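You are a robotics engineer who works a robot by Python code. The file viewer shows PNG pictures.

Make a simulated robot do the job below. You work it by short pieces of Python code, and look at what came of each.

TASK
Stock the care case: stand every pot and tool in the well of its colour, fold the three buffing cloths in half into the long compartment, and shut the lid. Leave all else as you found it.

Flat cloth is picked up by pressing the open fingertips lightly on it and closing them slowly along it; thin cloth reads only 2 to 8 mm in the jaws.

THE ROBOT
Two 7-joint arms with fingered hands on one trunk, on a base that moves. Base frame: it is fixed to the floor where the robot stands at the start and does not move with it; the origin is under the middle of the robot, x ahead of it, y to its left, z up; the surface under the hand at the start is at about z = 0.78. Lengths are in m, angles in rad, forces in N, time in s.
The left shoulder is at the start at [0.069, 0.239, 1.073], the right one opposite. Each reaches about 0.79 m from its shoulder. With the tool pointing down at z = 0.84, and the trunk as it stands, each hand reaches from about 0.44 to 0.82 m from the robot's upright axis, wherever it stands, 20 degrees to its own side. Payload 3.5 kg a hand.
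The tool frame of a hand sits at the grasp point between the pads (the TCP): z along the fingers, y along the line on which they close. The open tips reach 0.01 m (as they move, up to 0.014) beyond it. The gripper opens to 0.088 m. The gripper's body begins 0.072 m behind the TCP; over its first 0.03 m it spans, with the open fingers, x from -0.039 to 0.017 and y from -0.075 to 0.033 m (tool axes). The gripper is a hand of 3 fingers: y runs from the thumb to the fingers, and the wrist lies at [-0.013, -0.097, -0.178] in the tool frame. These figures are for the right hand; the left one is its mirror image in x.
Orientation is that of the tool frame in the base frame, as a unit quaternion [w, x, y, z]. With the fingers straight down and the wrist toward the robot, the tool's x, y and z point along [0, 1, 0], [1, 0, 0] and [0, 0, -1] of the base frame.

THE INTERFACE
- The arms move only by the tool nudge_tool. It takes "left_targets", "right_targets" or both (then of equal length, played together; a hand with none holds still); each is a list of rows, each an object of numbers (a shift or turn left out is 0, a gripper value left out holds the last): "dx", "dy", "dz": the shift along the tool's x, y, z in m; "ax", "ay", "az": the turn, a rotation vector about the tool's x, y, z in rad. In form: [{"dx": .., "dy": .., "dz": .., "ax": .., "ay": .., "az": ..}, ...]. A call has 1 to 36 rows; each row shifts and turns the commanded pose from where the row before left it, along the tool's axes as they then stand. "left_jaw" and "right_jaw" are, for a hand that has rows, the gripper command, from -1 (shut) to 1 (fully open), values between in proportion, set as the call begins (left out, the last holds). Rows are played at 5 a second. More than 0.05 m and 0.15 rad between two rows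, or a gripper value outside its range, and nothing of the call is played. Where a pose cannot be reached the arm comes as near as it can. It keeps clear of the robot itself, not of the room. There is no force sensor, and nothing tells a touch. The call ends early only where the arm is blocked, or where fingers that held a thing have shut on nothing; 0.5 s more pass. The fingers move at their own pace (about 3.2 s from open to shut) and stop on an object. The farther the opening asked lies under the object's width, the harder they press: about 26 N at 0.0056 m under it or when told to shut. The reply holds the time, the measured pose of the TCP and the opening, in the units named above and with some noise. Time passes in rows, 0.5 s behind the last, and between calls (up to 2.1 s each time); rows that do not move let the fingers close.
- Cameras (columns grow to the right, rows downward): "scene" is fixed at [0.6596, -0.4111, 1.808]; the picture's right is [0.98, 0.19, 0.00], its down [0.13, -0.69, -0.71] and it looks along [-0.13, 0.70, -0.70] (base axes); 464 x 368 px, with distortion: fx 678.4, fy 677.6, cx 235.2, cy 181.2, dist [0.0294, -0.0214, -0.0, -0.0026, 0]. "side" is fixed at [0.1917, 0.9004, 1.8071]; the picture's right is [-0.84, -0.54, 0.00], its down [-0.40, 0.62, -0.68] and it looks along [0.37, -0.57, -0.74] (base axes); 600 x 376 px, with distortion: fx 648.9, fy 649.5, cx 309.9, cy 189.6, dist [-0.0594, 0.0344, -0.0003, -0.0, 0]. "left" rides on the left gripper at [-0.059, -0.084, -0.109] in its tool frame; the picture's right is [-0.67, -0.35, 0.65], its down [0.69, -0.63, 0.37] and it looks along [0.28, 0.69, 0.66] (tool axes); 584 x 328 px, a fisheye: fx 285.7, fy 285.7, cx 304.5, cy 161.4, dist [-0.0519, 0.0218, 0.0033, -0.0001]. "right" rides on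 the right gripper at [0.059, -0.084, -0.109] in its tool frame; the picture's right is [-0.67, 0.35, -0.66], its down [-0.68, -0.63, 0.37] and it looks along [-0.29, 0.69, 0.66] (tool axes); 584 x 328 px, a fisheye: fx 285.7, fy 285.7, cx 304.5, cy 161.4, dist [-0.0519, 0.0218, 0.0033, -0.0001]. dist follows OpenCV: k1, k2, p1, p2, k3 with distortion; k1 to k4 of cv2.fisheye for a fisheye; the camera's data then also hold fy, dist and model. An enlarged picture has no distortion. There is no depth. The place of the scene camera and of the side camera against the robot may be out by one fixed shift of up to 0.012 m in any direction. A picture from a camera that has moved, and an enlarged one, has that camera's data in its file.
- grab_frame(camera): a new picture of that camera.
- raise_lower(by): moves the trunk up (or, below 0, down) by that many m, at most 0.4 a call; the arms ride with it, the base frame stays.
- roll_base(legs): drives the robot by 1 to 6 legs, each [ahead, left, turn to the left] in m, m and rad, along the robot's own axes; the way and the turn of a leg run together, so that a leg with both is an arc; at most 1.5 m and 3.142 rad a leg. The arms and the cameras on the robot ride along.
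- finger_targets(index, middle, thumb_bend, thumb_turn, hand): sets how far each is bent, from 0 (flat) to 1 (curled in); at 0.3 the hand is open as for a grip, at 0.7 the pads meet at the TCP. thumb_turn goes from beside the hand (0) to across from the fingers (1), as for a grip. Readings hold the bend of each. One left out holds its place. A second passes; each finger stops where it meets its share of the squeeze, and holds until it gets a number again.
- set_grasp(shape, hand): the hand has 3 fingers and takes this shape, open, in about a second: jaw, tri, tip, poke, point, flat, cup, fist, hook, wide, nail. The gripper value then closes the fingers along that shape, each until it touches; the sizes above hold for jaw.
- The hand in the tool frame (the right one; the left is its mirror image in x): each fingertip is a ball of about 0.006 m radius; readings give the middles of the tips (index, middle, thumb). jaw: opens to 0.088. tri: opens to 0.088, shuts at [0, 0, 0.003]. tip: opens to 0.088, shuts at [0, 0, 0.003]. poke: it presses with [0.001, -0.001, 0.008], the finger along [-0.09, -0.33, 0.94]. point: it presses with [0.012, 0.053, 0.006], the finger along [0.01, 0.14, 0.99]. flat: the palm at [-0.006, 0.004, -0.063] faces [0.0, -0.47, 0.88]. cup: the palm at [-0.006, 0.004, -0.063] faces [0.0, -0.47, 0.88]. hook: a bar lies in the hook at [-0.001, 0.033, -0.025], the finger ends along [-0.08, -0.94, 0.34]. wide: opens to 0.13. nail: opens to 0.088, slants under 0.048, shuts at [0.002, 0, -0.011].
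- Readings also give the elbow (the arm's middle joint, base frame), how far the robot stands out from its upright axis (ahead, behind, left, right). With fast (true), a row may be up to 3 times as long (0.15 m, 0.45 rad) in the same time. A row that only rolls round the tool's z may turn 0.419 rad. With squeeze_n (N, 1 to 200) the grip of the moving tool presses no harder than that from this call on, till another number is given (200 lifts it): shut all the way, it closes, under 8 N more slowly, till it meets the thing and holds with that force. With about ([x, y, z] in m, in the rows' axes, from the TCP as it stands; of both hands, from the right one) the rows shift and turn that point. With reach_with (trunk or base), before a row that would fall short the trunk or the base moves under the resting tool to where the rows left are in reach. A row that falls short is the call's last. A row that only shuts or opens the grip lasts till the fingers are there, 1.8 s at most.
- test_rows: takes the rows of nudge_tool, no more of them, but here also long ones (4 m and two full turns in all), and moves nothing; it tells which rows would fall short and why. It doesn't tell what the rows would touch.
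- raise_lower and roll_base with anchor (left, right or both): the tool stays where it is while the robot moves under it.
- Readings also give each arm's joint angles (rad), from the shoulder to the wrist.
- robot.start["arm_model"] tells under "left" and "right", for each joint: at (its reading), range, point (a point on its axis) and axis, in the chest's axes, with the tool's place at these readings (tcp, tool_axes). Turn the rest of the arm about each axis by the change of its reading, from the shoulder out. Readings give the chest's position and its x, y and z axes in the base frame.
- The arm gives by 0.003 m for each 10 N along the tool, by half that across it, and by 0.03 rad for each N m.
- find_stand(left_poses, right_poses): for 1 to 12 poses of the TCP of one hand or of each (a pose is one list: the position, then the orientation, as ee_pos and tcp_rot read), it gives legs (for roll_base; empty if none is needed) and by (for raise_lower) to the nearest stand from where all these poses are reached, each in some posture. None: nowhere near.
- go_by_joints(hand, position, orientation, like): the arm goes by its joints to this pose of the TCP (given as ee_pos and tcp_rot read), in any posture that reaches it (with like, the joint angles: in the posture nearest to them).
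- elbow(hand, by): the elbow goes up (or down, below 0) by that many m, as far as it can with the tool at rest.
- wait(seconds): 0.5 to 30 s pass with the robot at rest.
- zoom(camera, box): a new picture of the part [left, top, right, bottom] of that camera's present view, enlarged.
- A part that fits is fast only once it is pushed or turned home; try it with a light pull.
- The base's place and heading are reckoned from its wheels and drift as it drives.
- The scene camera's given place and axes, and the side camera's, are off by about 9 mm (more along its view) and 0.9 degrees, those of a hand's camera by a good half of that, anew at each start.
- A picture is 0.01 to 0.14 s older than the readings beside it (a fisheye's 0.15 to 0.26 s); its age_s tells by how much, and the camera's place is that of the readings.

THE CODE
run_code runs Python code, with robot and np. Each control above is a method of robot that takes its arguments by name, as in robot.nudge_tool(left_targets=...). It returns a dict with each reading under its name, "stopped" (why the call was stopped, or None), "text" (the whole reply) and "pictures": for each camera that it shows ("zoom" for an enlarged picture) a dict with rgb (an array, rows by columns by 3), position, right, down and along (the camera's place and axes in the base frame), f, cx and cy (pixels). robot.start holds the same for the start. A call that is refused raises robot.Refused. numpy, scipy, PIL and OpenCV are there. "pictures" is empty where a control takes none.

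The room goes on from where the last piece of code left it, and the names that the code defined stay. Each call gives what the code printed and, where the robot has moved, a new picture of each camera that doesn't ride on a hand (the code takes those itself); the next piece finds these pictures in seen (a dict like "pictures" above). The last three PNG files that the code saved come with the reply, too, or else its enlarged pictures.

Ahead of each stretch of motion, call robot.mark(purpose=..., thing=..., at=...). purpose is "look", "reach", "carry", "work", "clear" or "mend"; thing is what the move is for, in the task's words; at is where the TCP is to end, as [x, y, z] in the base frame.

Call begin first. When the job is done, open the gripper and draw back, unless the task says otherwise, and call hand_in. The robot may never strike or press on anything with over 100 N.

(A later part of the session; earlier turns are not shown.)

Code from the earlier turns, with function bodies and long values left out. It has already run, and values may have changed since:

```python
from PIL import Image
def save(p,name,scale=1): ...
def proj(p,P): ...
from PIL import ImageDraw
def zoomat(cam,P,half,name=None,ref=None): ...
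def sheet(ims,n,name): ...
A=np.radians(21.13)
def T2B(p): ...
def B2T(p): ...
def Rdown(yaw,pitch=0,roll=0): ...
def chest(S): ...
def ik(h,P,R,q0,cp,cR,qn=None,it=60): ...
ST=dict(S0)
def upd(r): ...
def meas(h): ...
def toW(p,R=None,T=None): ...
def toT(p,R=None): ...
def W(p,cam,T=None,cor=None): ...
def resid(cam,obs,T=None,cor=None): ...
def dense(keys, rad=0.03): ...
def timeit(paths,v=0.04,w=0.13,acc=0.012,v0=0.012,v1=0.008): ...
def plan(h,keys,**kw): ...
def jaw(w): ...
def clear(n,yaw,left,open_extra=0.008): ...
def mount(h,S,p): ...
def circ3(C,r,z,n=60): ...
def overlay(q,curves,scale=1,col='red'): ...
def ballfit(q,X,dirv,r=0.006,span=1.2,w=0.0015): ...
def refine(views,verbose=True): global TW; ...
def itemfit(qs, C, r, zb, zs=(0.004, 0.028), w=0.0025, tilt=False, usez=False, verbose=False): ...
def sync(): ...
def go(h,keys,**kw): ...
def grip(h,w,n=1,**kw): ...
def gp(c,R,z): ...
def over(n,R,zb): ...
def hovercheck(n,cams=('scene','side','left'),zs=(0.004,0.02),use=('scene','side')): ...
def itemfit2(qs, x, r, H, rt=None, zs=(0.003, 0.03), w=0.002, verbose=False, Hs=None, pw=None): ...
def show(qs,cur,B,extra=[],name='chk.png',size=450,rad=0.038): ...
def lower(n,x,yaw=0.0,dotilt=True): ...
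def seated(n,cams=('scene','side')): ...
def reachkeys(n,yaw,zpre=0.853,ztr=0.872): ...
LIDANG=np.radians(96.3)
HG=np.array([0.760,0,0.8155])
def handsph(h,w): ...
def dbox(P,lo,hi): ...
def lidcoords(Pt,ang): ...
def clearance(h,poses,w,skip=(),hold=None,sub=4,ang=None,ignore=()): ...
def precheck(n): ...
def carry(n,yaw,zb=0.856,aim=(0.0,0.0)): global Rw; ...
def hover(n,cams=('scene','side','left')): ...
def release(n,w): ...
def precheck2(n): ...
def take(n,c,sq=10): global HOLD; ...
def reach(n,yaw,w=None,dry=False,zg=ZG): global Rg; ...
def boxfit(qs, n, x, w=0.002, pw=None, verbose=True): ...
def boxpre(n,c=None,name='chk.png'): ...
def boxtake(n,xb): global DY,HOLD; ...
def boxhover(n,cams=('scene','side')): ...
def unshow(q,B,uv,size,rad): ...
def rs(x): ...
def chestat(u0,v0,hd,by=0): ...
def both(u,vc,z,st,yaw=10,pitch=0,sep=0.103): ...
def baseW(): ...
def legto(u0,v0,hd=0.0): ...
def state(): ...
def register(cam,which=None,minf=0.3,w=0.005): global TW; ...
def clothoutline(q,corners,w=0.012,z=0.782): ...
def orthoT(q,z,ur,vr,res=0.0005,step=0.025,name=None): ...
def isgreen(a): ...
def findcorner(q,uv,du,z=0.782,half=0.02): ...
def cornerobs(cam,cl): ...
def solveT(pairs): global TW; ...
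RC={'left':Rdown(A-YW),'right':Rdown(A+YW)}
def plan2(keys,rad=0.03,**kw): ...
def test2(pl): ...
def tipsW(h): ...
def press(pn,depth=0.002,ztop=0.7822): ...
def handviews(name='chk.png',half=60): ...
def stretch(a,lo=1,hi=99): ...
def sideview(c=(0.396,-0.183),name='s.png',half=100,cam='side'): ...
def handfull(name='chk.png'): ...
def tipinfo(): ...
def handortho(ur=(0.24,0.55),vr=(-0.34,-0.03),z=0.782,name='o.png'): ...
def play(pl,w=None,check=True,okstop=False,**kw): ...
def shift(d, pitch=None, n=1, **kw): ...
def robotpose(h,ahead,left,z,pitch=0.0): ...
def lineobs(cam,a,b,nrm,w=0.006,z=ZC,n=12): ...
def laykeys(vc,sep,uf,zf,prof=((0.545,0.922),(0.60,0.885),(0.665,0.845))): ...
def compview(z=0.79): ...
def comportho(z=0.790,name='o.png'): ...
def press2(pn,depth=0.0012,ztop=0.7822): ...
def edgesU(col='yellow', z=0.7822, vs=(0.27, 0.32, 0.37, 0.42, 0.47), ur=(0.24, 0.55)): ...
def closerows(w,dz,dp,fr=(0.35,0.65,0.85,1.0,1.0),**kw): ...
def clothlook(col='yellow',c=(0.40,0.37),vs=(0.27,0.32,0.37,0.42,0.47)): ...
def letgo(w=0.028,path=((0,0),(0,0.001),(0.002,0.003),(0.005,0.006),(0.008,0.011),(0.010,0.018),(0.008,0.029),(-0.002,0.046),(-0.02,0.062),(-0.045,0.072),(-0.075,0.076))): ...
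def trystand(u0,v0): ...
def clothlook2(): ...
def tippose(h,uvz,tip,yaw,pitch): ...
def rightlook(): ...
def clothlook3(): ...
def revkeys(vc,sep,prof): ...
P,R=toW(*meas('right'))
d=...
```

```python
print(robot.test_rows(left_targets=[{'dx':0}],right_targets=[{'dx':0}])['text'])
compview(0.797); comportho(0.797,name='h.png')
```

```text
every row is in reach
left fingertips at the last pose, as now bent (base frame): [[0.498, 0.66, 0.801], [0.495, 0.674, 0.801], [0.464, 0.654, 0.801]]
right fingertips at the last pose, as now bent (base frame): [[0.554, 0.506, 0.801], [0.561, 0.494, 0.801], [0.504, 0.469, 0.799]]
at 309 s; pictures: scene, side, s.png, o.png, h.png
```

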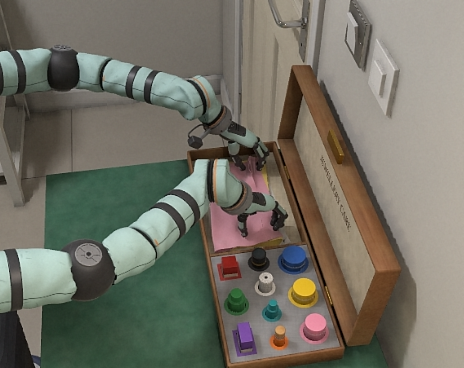

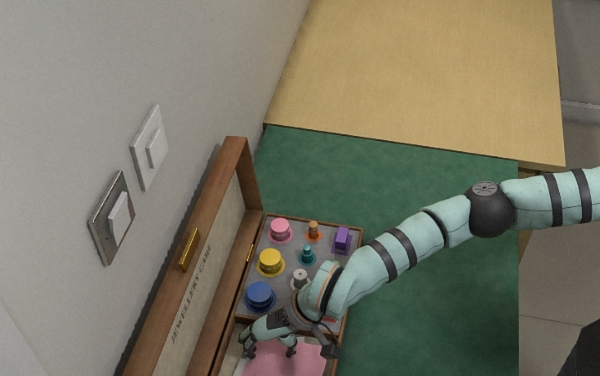

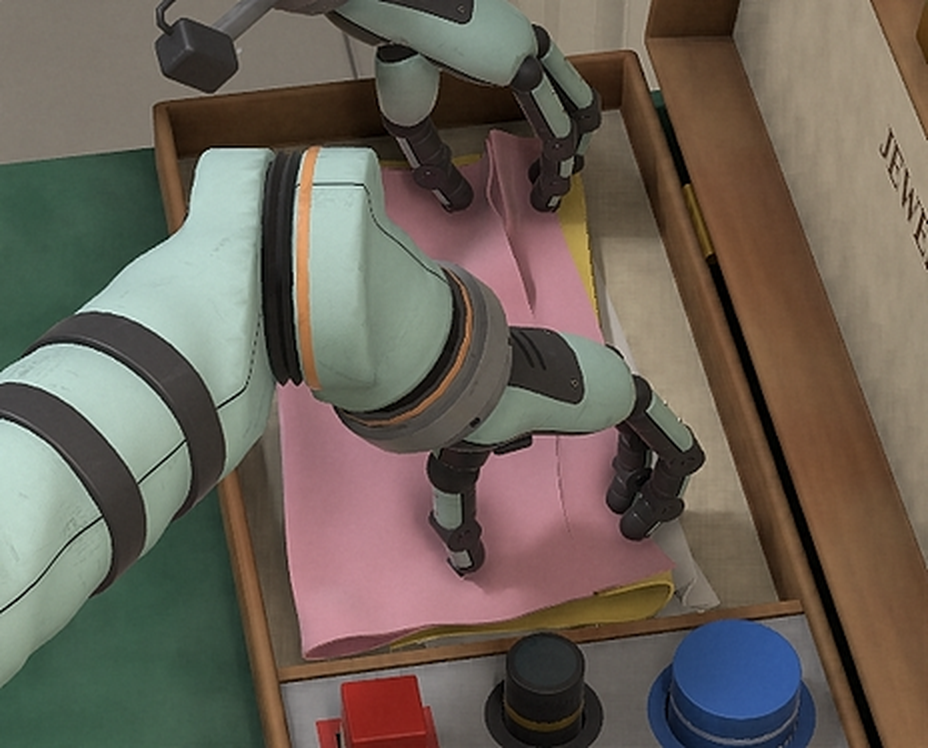

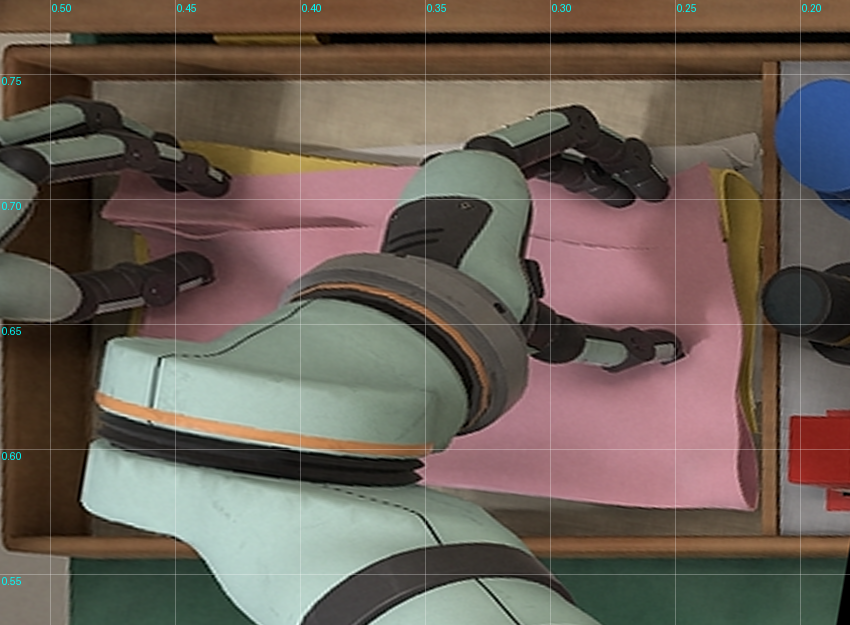

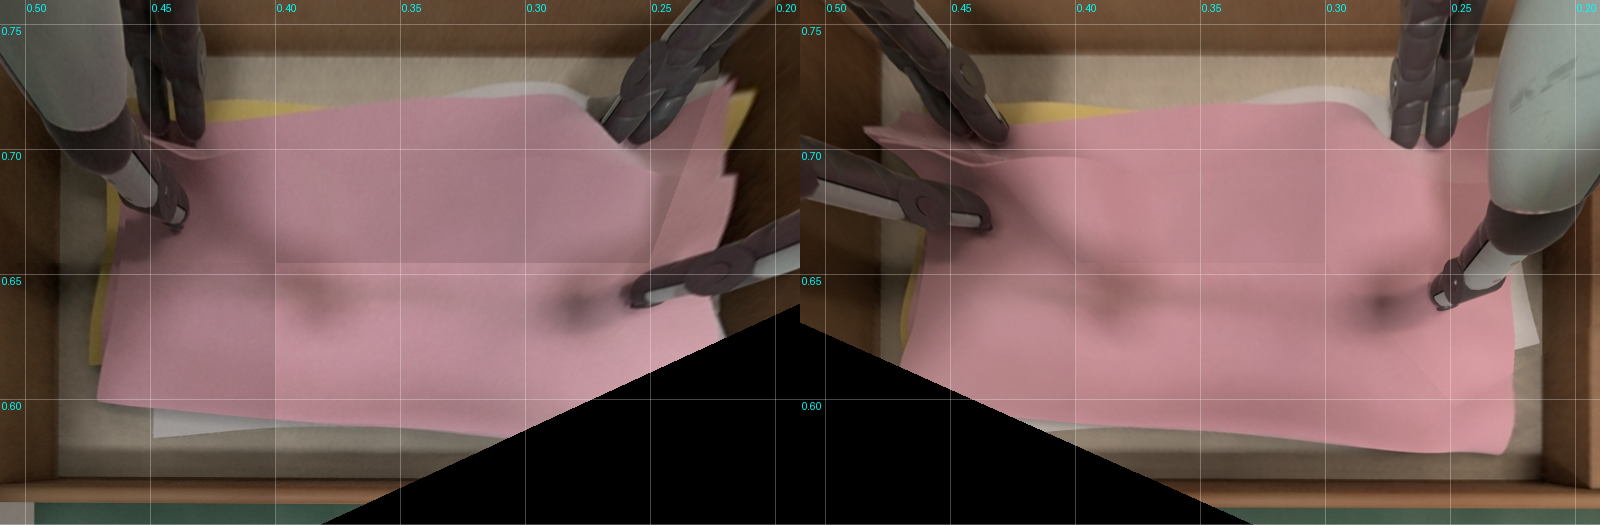

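```python
shift({'right':[0,0,-0.0006]},{'right':-0.02},okstop=True)
r=upd(robot.finger_targets(thumb_bend=0.68,hand='right')); tipinfo(); print(tipsW('right'),ST['right_bend'])
```

```text
right 1 rows t 310.6 tcpT [0.6729 0.259  0.8025] err mm [ 0.3  0.7 -0.8] rot [-0.004 -0.002 -0.   ] w 0.0503 elbow [0.35 0.05 1.01]
left 0.0193 [[-0.0046, 0.0309, 0.003], [0.0093, 0.0307, 0.0033], [-0.0034, -0.0032, 0.0023]] bottoms [0.7951 0.7949 0.7946]
right 0.0273 [[0.0062, 0.0308, 0.003], [-0.0089, 0.0315, 0.0036], [0.0024, -0.0113, 0.0027]] bottoms [0.7933 0.7928 0.7936]
[[0.7021 0.2706 0.7993]
 [0.7055 0.2558 0.7988]
 [0.6614 0.2593 0.7996]] [0.47, 0.47, 0.69, 1.0]
at 312 s; pictures: scene, side
```

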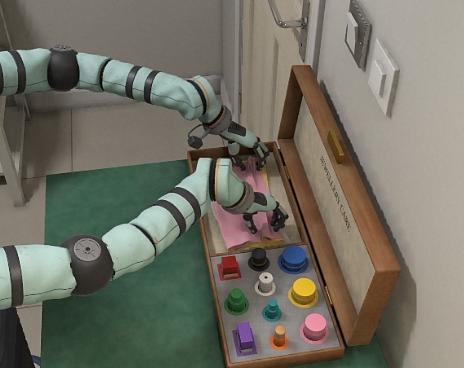

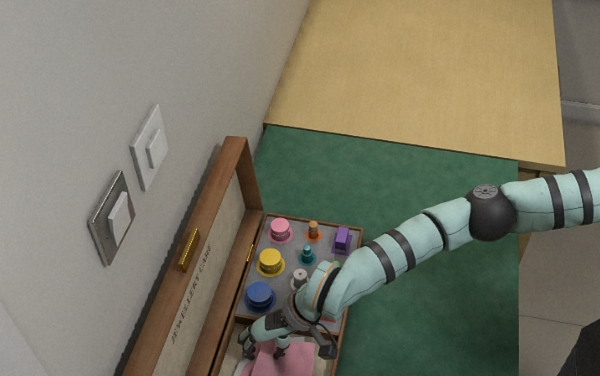

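```python
print(robot.test_rows(left_targets=[{'dx':0}],right_targets=[{'dx':0}])['text'])
compview(0.799); comportho(0.799,name='h.png')
```

```text
every row is in reach
left fingertips at the last pose, as now bent (base frame): [[0.498, 0.66, 0.801], [0.495, 0.674, 0.801], [0.464, 0.654, 0.801]]
right fingertips at the last pose, as now bent (base frame): [[0.553, 0.507, 0.8], [0.561, 0.494, 0.799], [0.52, 0.482, 0.799]]
at 312 s; pictures: scene, side, s.png, o.png, h.png
```

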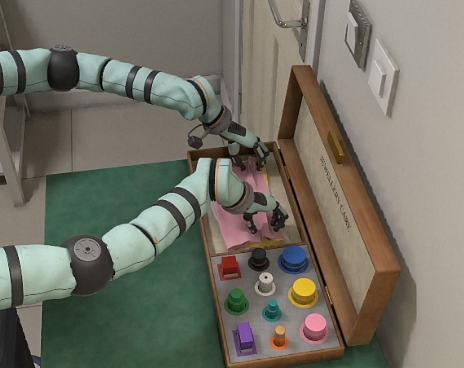

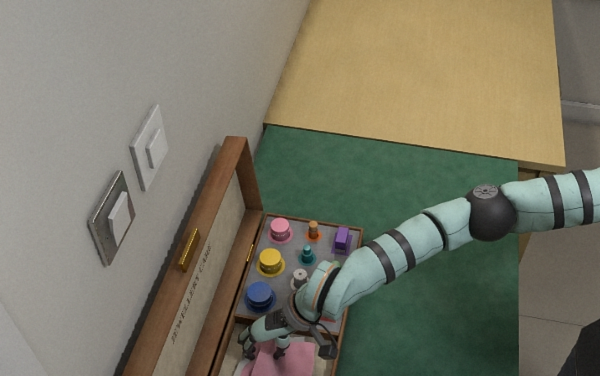

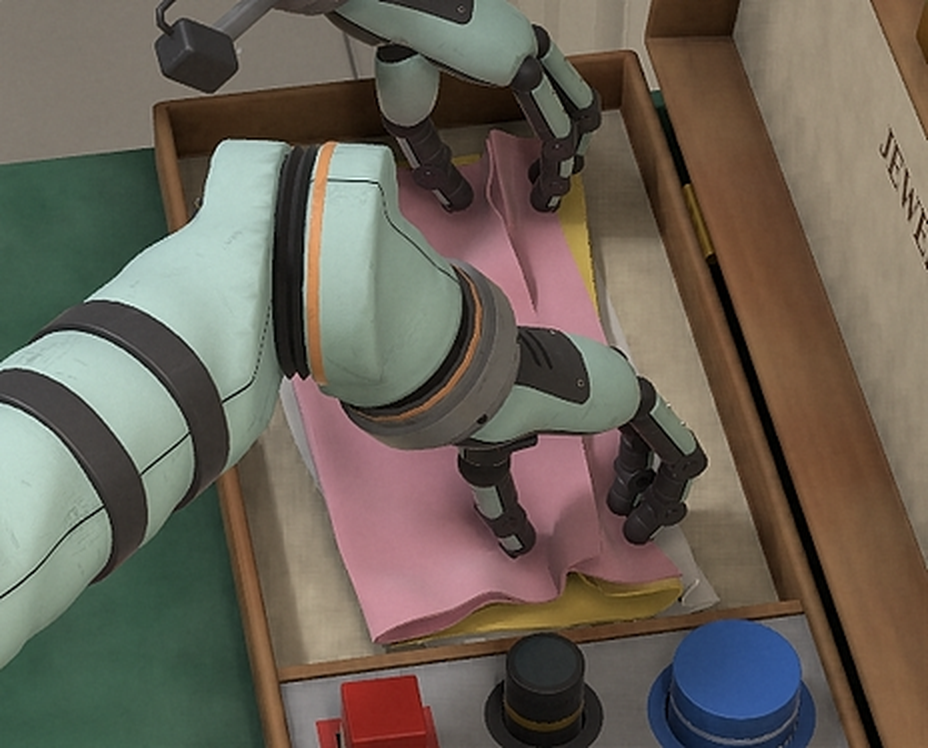

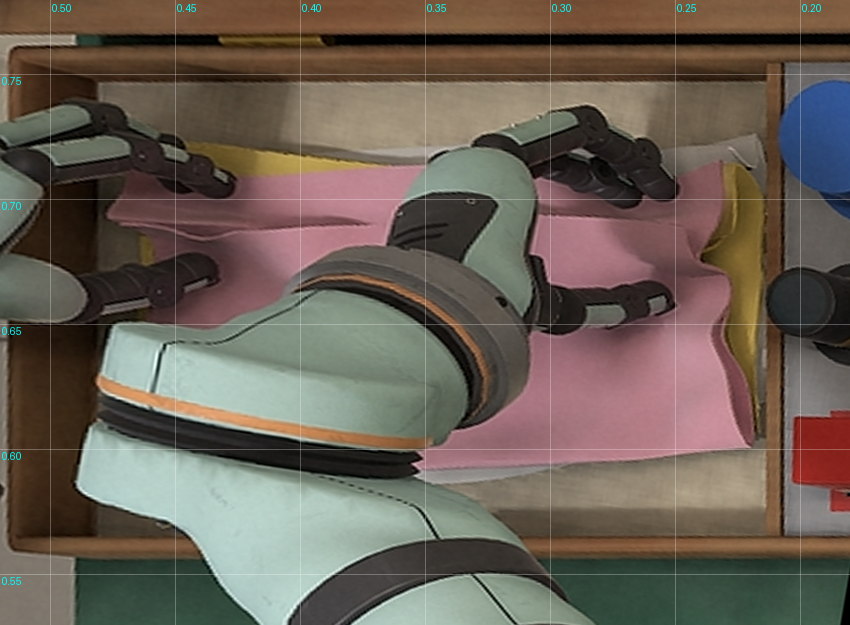

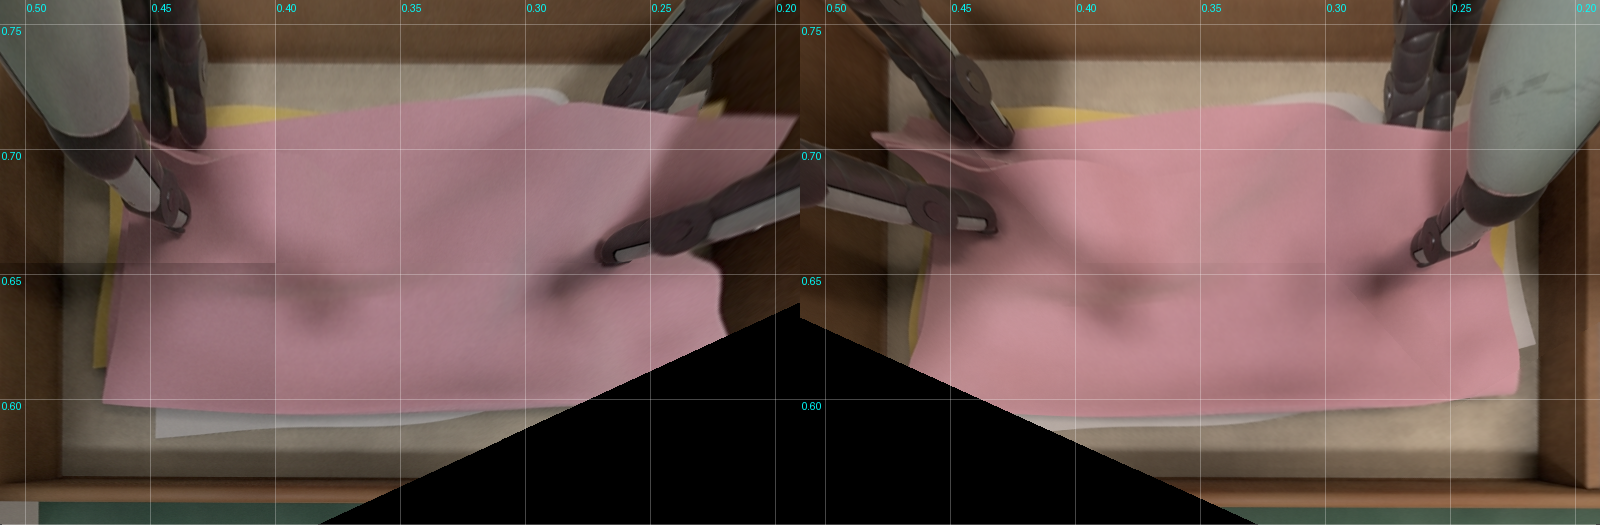

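```python
sync(); pl={}
for h,dv in(('left',0.03),('right',-0.03)):
    P,R=toW(*meas(h)); pl[h]=[toT(P+T2B([du,dv*f,dz]),R) for du,f,dz in((0,0,0.002),(0,0,0.007),(0,0,0.016),(-0.001,0,0.030),(-0.006,0.05,0.048),(-0.018,0.2,0.068),(-0.038,0.45,0.086),(-0.062,0.7,0.10),(-0.085,0.9,0.11),(-0.10,1,0.115))]
    print(clearance(h,pl[h],0.05))
robot.mark(purpose='clear',thing='pink buffing cloth',at=[float(v) for v in toW(pl['left'][-1][0])])
play(pl,okstop=True); tipinfo()
```

```text
[('table', 11), ('back', 27), ('left', 33), ('lidrear', 34)]
[('table', 12), ('back', 31), ('lidrear', 36), ('block', 41)]
left 10 rows t 314.1 tcpT [0.578  0.4732 0.9181] err mm [-0.   0.4  0.1] rot [ 0.    -0.003 -0.   ] w 0.0191 elbow [0.26 0.69 1.06]
right 10 rows t 314.1 tcpT [0.5721 0.2281 0.9165] err mm [-0.4 -1.1 -0.8] rot [ 0.003 -0.002  0.   ] w 0.0262 elbow [ 0.36 -0.06  1.05]
left 0.0191 [[-0.0046, 0.0309, 0.003], [0.0093, 0.0307, 0.0033], [-0.0042, -0.0034, 0.001]] bottoms [0.9103 0.91   0.911 ]
right 0.0262 [[0.0062, 0.0308, 0.003], [-0.0086, 0.0326, 0.004], [0.0027, -0.0103, 0.003]] bottoms [0.9077 0.9067 0.9075]
at 314 s; pictures: scene, side
```

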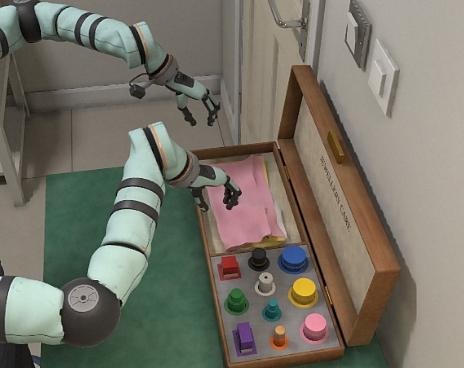

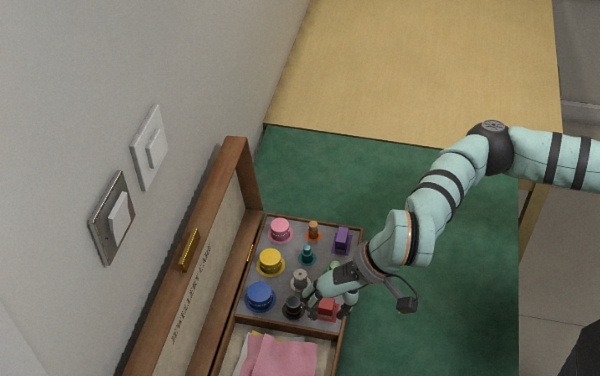

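```python
compview(0.80); comportho(0.80,name='h.png')
```

```text
at 314 s; pictures: s.png, o.png, h.png
```

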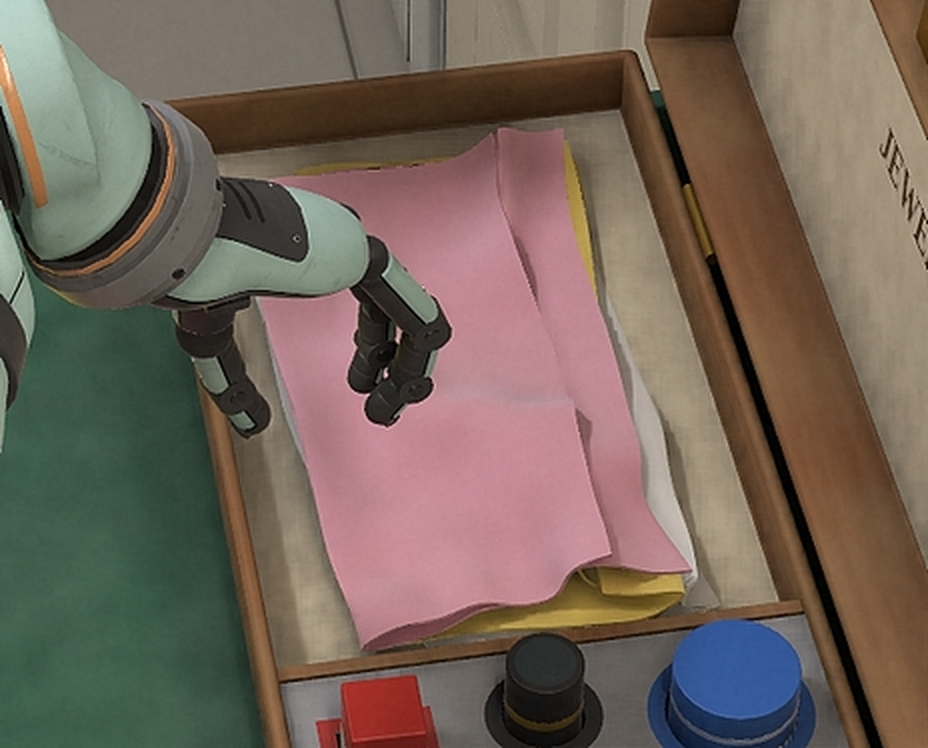

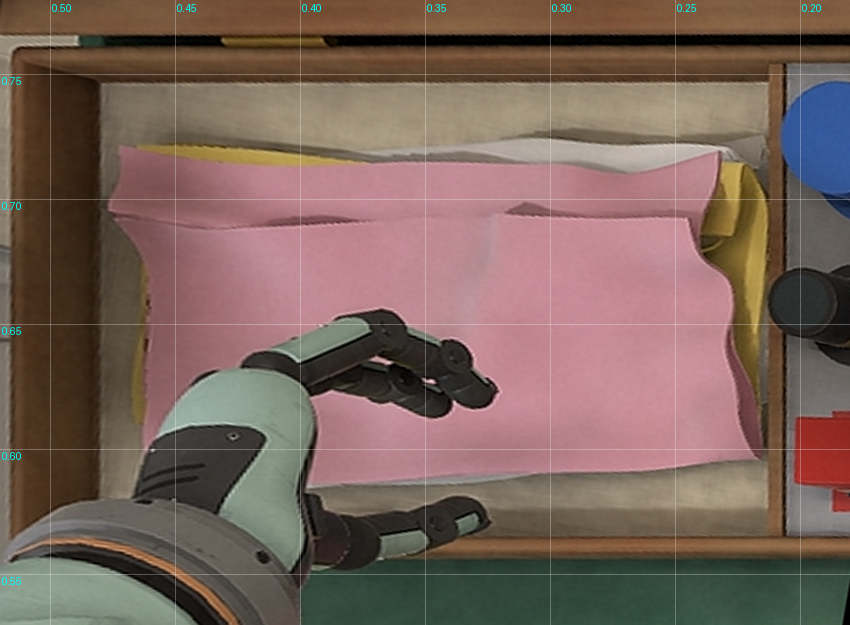

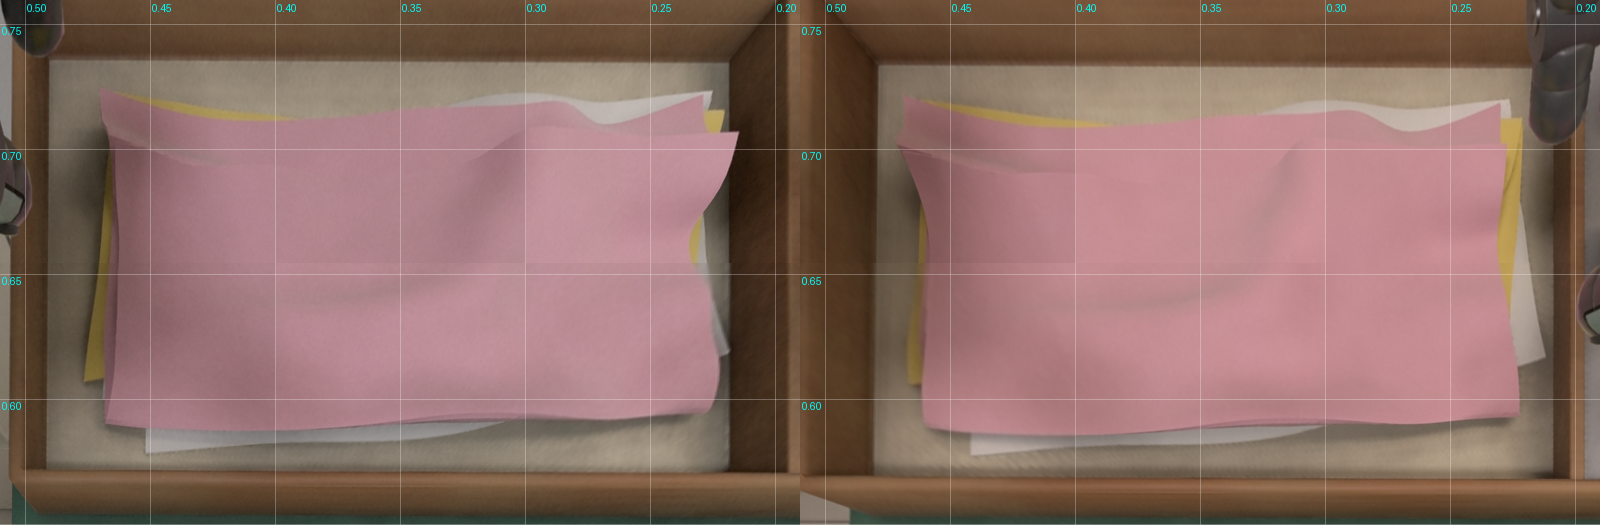

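```python
def L2T(r,n,th,v=0.2315):
    return np.array([HG[0]-r*np.cos(th)+n*np.sin(th),v,HG[2]+r*np.sin(th)+n*np.cos(th)])
FI=np.array([-0.002,0.0205,0.003]); TH=np.array([0,-0.0205,0.003]); LY=np.radians(4)
def lidpose(tip,r,n,thd,pd,du=0,dz=0):
    R=Rdown(A+LY,np.radians(pd)); return T2B(L2T(r,n,np.radians(thd))+[du,0,dz])-R@tip,R
def trylid(u0,v0,p0):
    b=B2T(baseW()[0]); D=T2B([b[0]-u0,b[1]-v0,0])
    ks=[(T2B([0.66,0.2315,1.02]),Rdown(A+LY,np.radians(p0-5))),lidpose(FI,0.213,0.025,96.3,p0,du=-0.03,dz=0.035),lidpose(FI,0.213,0.025,96.3,p0,dz=0.03),lidpose(FI,0.213,0.025,96.3,p0)]
    ks+=[lidpose(FI,0.213,0.0225,t,p) for t,p in((85,p0),(70,p0))]+[lidpose(TH,0.212,0.003,t,p) for t,p in((60,32),(45,45),(30,48),(15,50),(0,50))]
    pl=plan2({'right':[(k[0]+D,k[1],0.005) for k in ks]},v=0.045,v0=0.045,v1=0.045)
    print(u0,v0,p0,len(pl['right']),test2(pl).split('\n')[0][:260])
    cp,cR=chest(ST); q=ST['right_joint angles']
    for i in(3,len(ks)-1):
        o=ik('right',*toT(ks[i][0]+D,ks[i][1]),q,cp,cR); print('   ',o[0].round(2),round(o[1],1),round(o[3],2))
b=B2T(baseW()[0])
for u0,v0,p0 in((b[0],b[1],25),(b[0],b[1],35),(0.02,b[1],22),(0.05,b[1],22)): trylid(u0,v0,p0)
ref=W(robot.grab_frame(camera='scene')['pictures']['scene'],'scene'); q=W(zoomat('scene',T2B([0.66,0.085,0.82]),75,ref=ref),'scene'); save(q,'s.png',2)
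ref=W(robot.grab_frame(camera='side')['pictures']['side'],'side'); q=W(zoomat('side',T2B([0.66,0.12,0.82]),100,ref=ref),'side'); save(q,'o.png',2)
```

```text
-0.04116671092247594 0.2273885001551208 25 16 right hand would fall short: row 6, 7 (row 6: the arm is stretched; short by 0.005 m and 0.0 rad; another posture of the arm reaches the last pose; with reach_with the robot looks for a place from which the rows are in reach)
    [ 1.94  0.22 -1.43  0.35  1.28 -0.8   1.  ] 17.1 0.32
    [ 1.2   0.52 -1.35  1.76  0.02 -1.7   2.21] 0.0 0.75
-0.04116671092247594 0.2273885001551208 35 16 every row is in reach
    [ 1.82  0.22 -1.05  0.44  0.65 -0.75  1.15] 0.0 0.41
    [ 1.2   0.52 -1.35  1.76  0.02 -1.7   2.21] 0.0 0.75
0.02 0.2273885001551208 22 15 every row is in reach
    [ 1.78  0.39 -0.98  0.9   0.97 -1.26  1.25] 0.0 0.79
    [ 1.17  0.53 -1.42  1.95  0.09 -1.96  2.3 ] 0.0 0.56
0.05 0.2273885001551208 22 15 every row is in reach
    [ 1.74  0.47 -0.99  1.13  0.99 -1.4   1.39] 0.0 0.87
    [ 1.16  0.52 -1.46  2.03  0.13 -2.1   2.36] 0.0 0.48
at 314 s; pictures: scene, side, s.png, o.png
```

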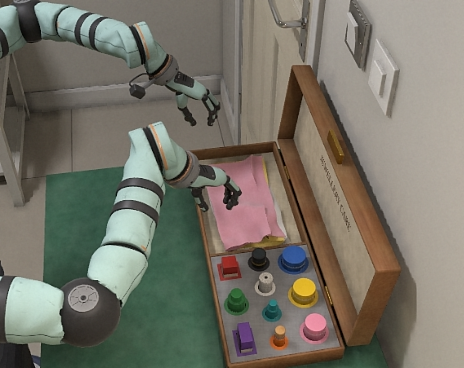

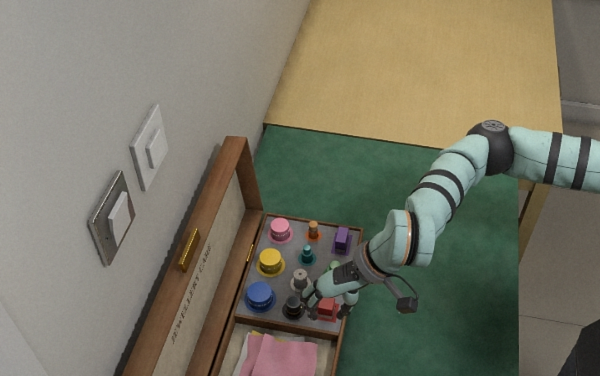

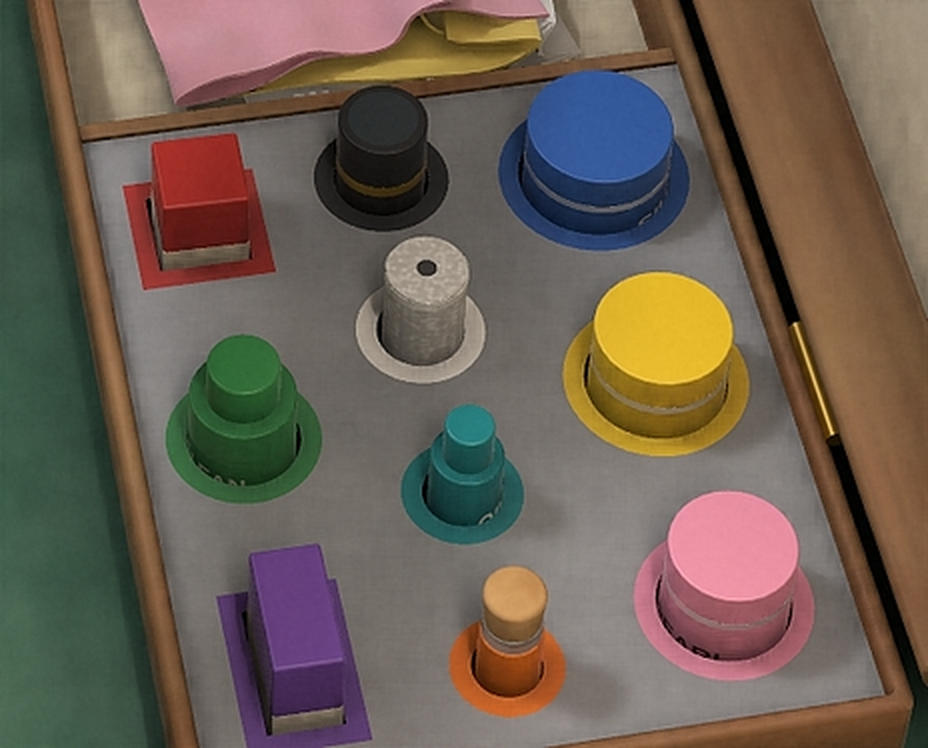

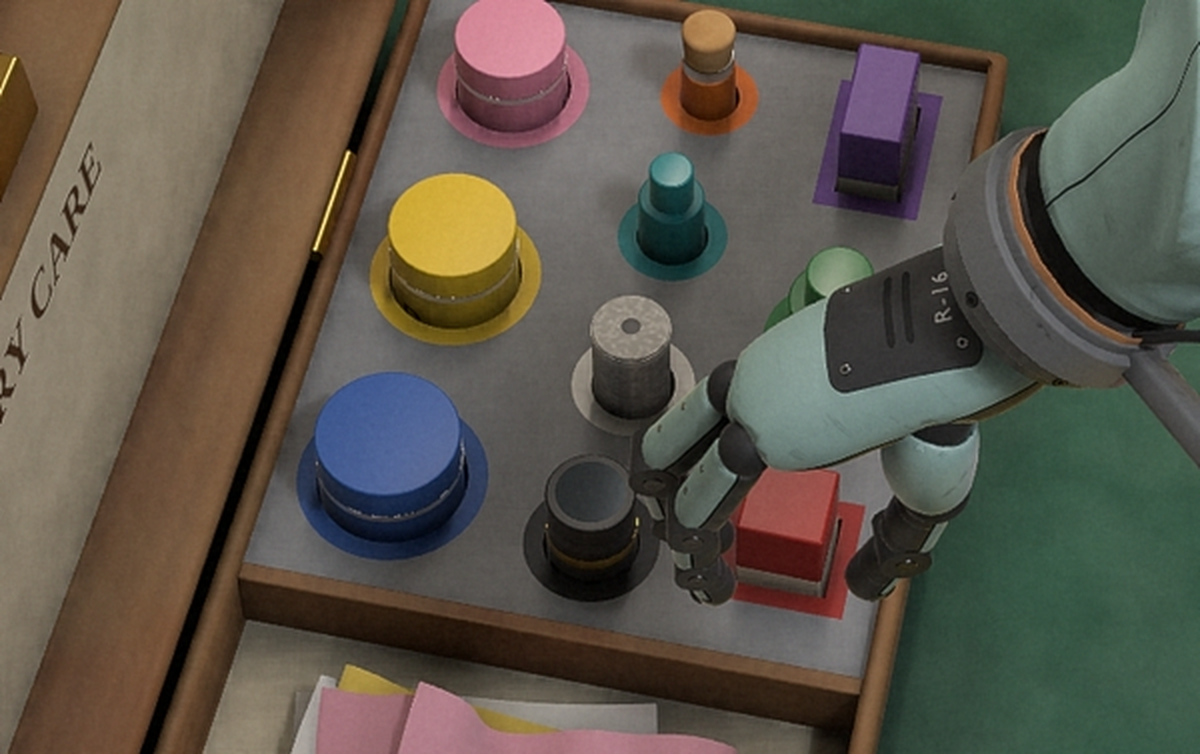

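```python
print(ST['stands out'],ST['robot x, y, heading'],ST['trunk travel left (down, up)'],ST['chest position'],ST['chest axes'])
print(robot.start.get('stands out'))
print([ (k,v) for k,v in robot.start.items() if k not in('pictures','arm_model','text')][:30])
print(robot.start['text'][:3000])
```

```text
[0.68, 0.25, 0.53, 0.36] [-0.1217, 0.1922, 0.383] [-0.158, 0.296] [-0.0824, 0.2131, 1.0754] [[0.9028, 0.3603, -0.2346], [-0.3709, 0.9287, -0.0009], [0.2176, 0.0878, 0.9721]]
[0.53, 0.23, 0.61, 0.3]
[('stopped', None), ('time_s', 0.0), ('left_ee_pos', [0.3248, 0.3985, 1.1135]), ('left_tcp_rot', [0.001, 0.707, 0.707, 0.001]), ('left_width', 0.0877), ('left_shape', 'jaw'), ('left_bend', [0.3, 0.3, 0.3, 0.97]), ('left_fingertips', [[-0.0044, 0.0485, 0.0018], [0.0094, 0.049, 0.0029], [0.0005, -0.0503, 0.0004]]), ('left_joint angles', [-0.569, 1.552, 1.635, 2.196, 2.498, -2.033, 1.244]), ('left_elbow', [0.04, 0.538, 1.115]), ('right_ee_pos', [0.4639, 0.0583, 1.1159]), ('right_tcp_rot', [0.0, 0.707, 0.708, -0.001]), ('right_width', 0.0876), ('right_shape', 'jaw'), ('right_bend', [0.3, 0.3, 0.3, 0.97]), ('right_fingertips', [[0.0056, 0.0486, 0.0019], [-0.0083, 0.0502, 0.0025], [0.0002, -0.0497, 0.0017]]), ('right_joint angles', [2.51, 0.677, -1.51, 1.707, -2.023, 1.752, -2.117]), ('right_elbow', [0.321, -0.241, 1.302]), ('trunk travel left (down, up)', [-0.157, 0.297]), ('robot x, y, heading', [0.0011, 0.0001, -0.0]), ('stands out', [0.53, 0.23, 0.61, 0.3]), ('chest position', [0.0426, 0.0019, 1.0752]), ('chest axes', [[0.9724, -0.0004, -0.2334], [0.0, 1.0, -0.0017], [0.2334, 0.0017, 0.9724]])]
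time_s: 0.0
left_ee_pos: [0.3248, 0.3985, 1.1135]
left_tcp_rot: [0.001, 0.707, 0.707, 0.001]
left_width: 0.0877
left_shape: jaw
left_bend: [0.3, 0.3, 0.3, 0.97]
left_fingertips: [[-0.0044, 0.0485, 0.0018], [0.0094, 0.049, 0.0029], [0.0005, -0.0503, 0.0004]]
left_joint angles: [-0.569, 1.552, 1.635, 2.196, 2.498, -2.033, 1.244]
left_elbow: [0.04, 0.538, 1.115]
right_ee_pos: [0.4639, 0.0583, 1.1159]
right_tcp_rot: [0.0, 0.707, 0.708, -0.001]
right_width: 0.0876
right_shape: jaw
right_bend: [0.3, 0.3, 0.3, 0.97]
right_fingertips: [[0.0056, 0.0486, 0.0019], [-0.0083, 0.0502, 0.0025], [0.0002, -0.0497, 0.0017]]
right_joint angles: [2.51, 0.677, -1.51, 1.707, -2.023, 1.752, -2.117]
right_elbow: [0.321, -0.241, 1.302]
trunk travel left (down, up): [-0.157, 0.297]
robot x, y, heading: [0.0011, 0.0001, -0.0]
stands out: [0.53, 0.23, 0.61, 0.3]
chest position: [0.0426, 0.0019, 1.0752]
chest axes: [[0.9724, -0.0004, -0.2334], [0.0, 1.0, -0.0017], [0.2334, 0.0017, 0.9724]]
at 314 s; pictures: none, as the robot has not moved
```

```python
LY=np.radians(9); LV=0.224
def lidpose(tip,r,n,thd,pd,du=0,dz=0,yaw=None):
    R=Rdown(A+(LY if yaw is None else np.radians(yaw)),np.radians(pd)); return T2B(L2T(r,n,np.radians(thd),LV)+[du,0,dz])-R@np.array(tip),R
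FI=[-0.002,0.024,0.003]
keys={'right':[(T2B([0.62,0.222,0.99]),Rdown(A+LY,np.radians(14)),0.05),lidpose(FI,0.213,0.028,96.3,29,du=-0.055,dz=0.034)+(0.03,),lidpose(FI,0.213,0.028,96.3,30,dz=0.028)+(0.0,)],
      'left':[(T2B([0.55,0.48,0.925]),RC['left'],0.02),(T2B([0.48,0.50,0.94]),RC['left'],0.02),(T2B([0.44,0.51,0.945]),RC['left'],0.0)]}
pl=plan2(keys,v=0.03,v0=0.008,acc=0.005,v1=0.004)
for h in pl: print(h,len(pl[h]),clearance(h,pl[h],0.036))
down=[toT(*lidpose(FI,0.213,0.028,96.3,30,dz=z)) for z in(0.02,0.01,0.0)]
print(test2({'right':pl['right']+down}).split('\n')[0]); print(clearance('right',pl['right']+down,0.036))
assert min(c[1] for c in clearance('right',pl['right'],0.036))>=3
robot.mark(purpose='reach',thing='lid (its brass tab)',at=[float(x) for x in toW(down[-1][0])])
play(pl,w={'right':0.036,'left':0.088},okstop=True); tipinfo(); state()
print(lidcoords(tipsW('right'),LIDANG))
```

```text
right 13 [('wall', 11), ('lidfront', 11), ('tab', 12), ('lidtop', 34)]
left 13 [('front', 93), ('left', 93), ('table', 126), ('lidL', 149)]
every row is in reach
[('tab', -1), ('lidfront', 4), ('lidtop', 6), ('wall', 11)]
right 13 rows t 317.9 tcpT [0.7911 0.2234 1.0437] err mm [1.8 1.6 1. ] rot [-0.003  0.002 -0.001] w 0.0362 elbow [0.35 0.08 1.12]
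left 13 rows t 317.9 tcpT [0.4403 0.5103 0.9445] err mm [ 0.2  0.4 -0.5] rot [ 0.003  0.    -0.002] w 0.0815 elbow [0.15 0.75 1.13]
left 0.0815 [[-0.0048, 0.0477, 0.0026], [0.0087, 0.0497, 0.003], [0.0005, -0.0504, 0.0005]] bottoms [0.9359 0.9356 0.938 ]
right 0.0362 [[0.005, 0.0245, 0.0031], [-0.0085, 0.0237, 0.0039], [-0.0005, -0.025, 0.0014]] bottoms [1.0472 1.0461 1.0241]
base [-0.0412  0.2274] 0.0036 chest 1.0754 t 317.9
left [0.4403 0.5103 0.9445] yaw -10.1 w 0.0815 q [1.131, 1.681, -0.744, 2.279, 1.641, -1.288, 1.243] el [0.15  0.751 1.128]
right [0.7911 0.2234 1.0437] yaw 9.0 w 0.0362 q [1.916, 0.204, -0.944, 0.271, 0.983, -0.726, 0.702] el [0.35  0.083 1.118]
[[ 0.2421  0.2319  0.0265]
 [ 0.2412  0.2185  0.0284]
 [ 0.2144  0.2196 -0.0131]]
at 318 s; pictures: scene, side
```

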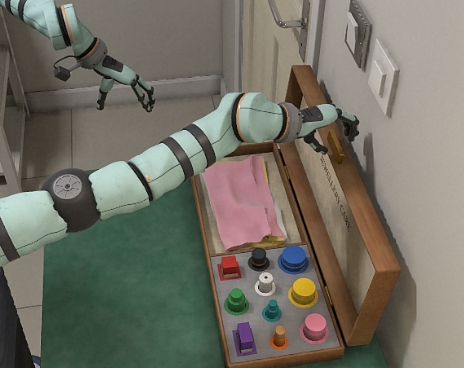

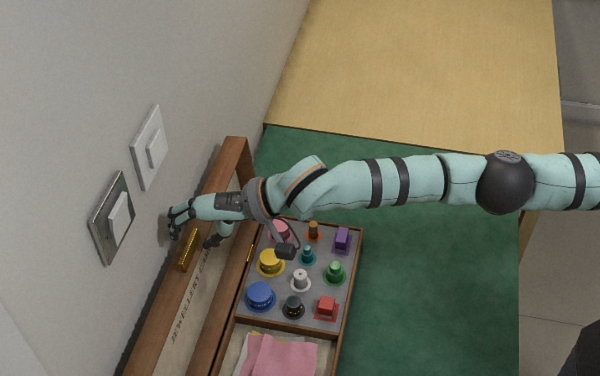

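```python
def lidview(thd,half=45):
    ims=[]; th=np.radians(thd)
    for cam in('scene','side','right'):
        ref=W(robot.grab_frame(camera=cam)['pictures'][cam],cam); c=T2B(L2T(0.21,0.012,th))
        try: q=W(zoomat(cam,c,half if cam!='right' else 100,ref=ref),cam)
        except Exception as e: print(cam,e); continue
        k=700/q['rgb'].shape[1]; im=Image.fromarray(q['rgb']).resize((700,int(q['rgb'].shape[0]*k)),Image.BICUBIC); d=ImageDraw.Draw(im)
        for X in T2B(tipsW('right')):
            x,y=proj(q,X)[0]*k; d.ellipse([x-3,y-3,x+3,y+3],outline='red')
        for v in(0.1966,0.2655):
            for r_,n_ in((0.222,0.009),(0.222,0.016),(0.201,0.009)):
                x,y=proj(q,T2B(L2T(r_,n_,th,v)))[0]*k; d.ellipse([x-2,y-2,x+2,y+2],outline='cyan')
        ims.append(im)
    sheet(ims,2,'chk.png')
lidview(96.3)
```

```text
at 323 s; pictures: chk.png
```

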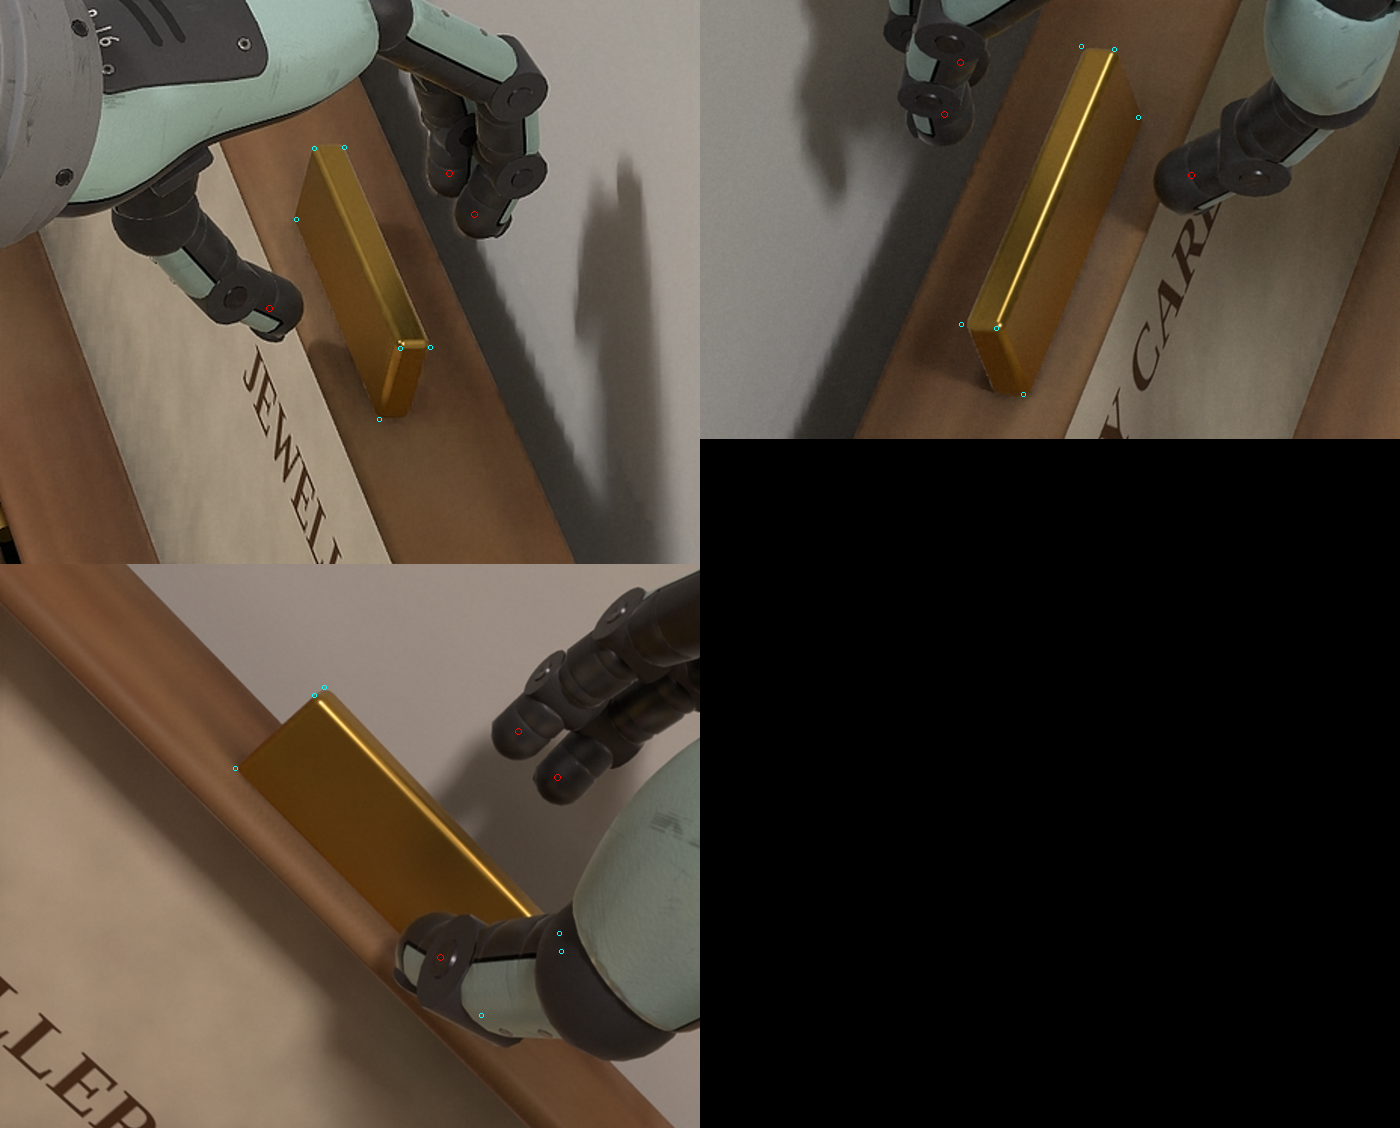

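```python
ks=[lidpose(FI,0.228,0.0285,96.3,30)+(0.004,),lidpose(FI,0.2135,0.0285,96.3,30)+(0.003,)]+[lidpose(FI,0.2135,0.0238,t,p)+(0.003,) for t,p in((95.5,30),(92,28.5),(88,26),(84,24))]
pl=plan2({'right':ks},v=0.009,v0=0.005,acc=0.002,v1=0.004); print(len(pl['right']))
robot.mark(purpose='work',thing='lid (shut it)',at=[float(x) for x in T2B([0.57,0.224,0.845])])
play(pl,okstop=True); tipinfo(); print(lidcoords(tipsW('right'),np.radians(84)))
```

```text
10
right 10 rows t 327.4 tcpT [0.7373 0.223  1.0227] err mm [-1.1  0.2 -0.6] rot [-0.001  0.    -0.001] w 0.0362 elbow [ 0.36 -0.    1.1 ]
left 0.0815 [[-0.0048, 0.0477, 0.0026], [0.0087, 0.0497, 0.003], [0.0005, -0.0504, 0.0005]] bottoms [0.9359 0.9356 0.938 ]
right 0.0362 [[0.0048, 0.0233, 0.004], [-0.0085, 0.0237, 0.0039], [-0.0005, -0.025, 0.0014]] bottoms [1.0225 1.0228 1.0053]
[[ 0.2119  0.2313  0.0214]
 [ 0.2119  0.2182  0.0238]
 [ 0.1994  0.219  -0.024 ]]
at 328 s; pictures: scene, side
```

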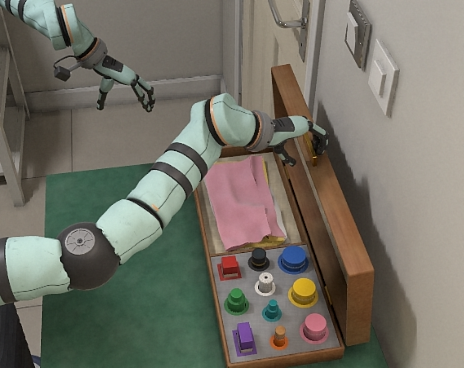

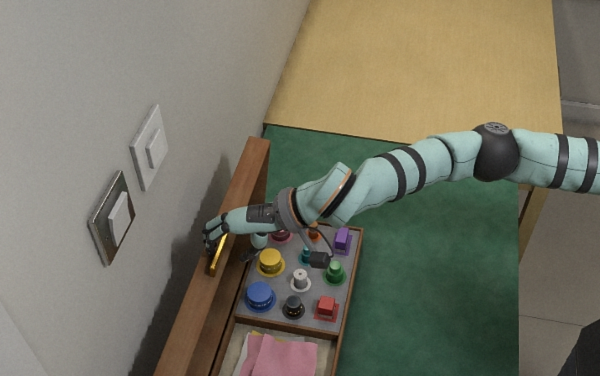

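```python
lidview(84)
```

```text
at 333 s; pictures: chk.png
```

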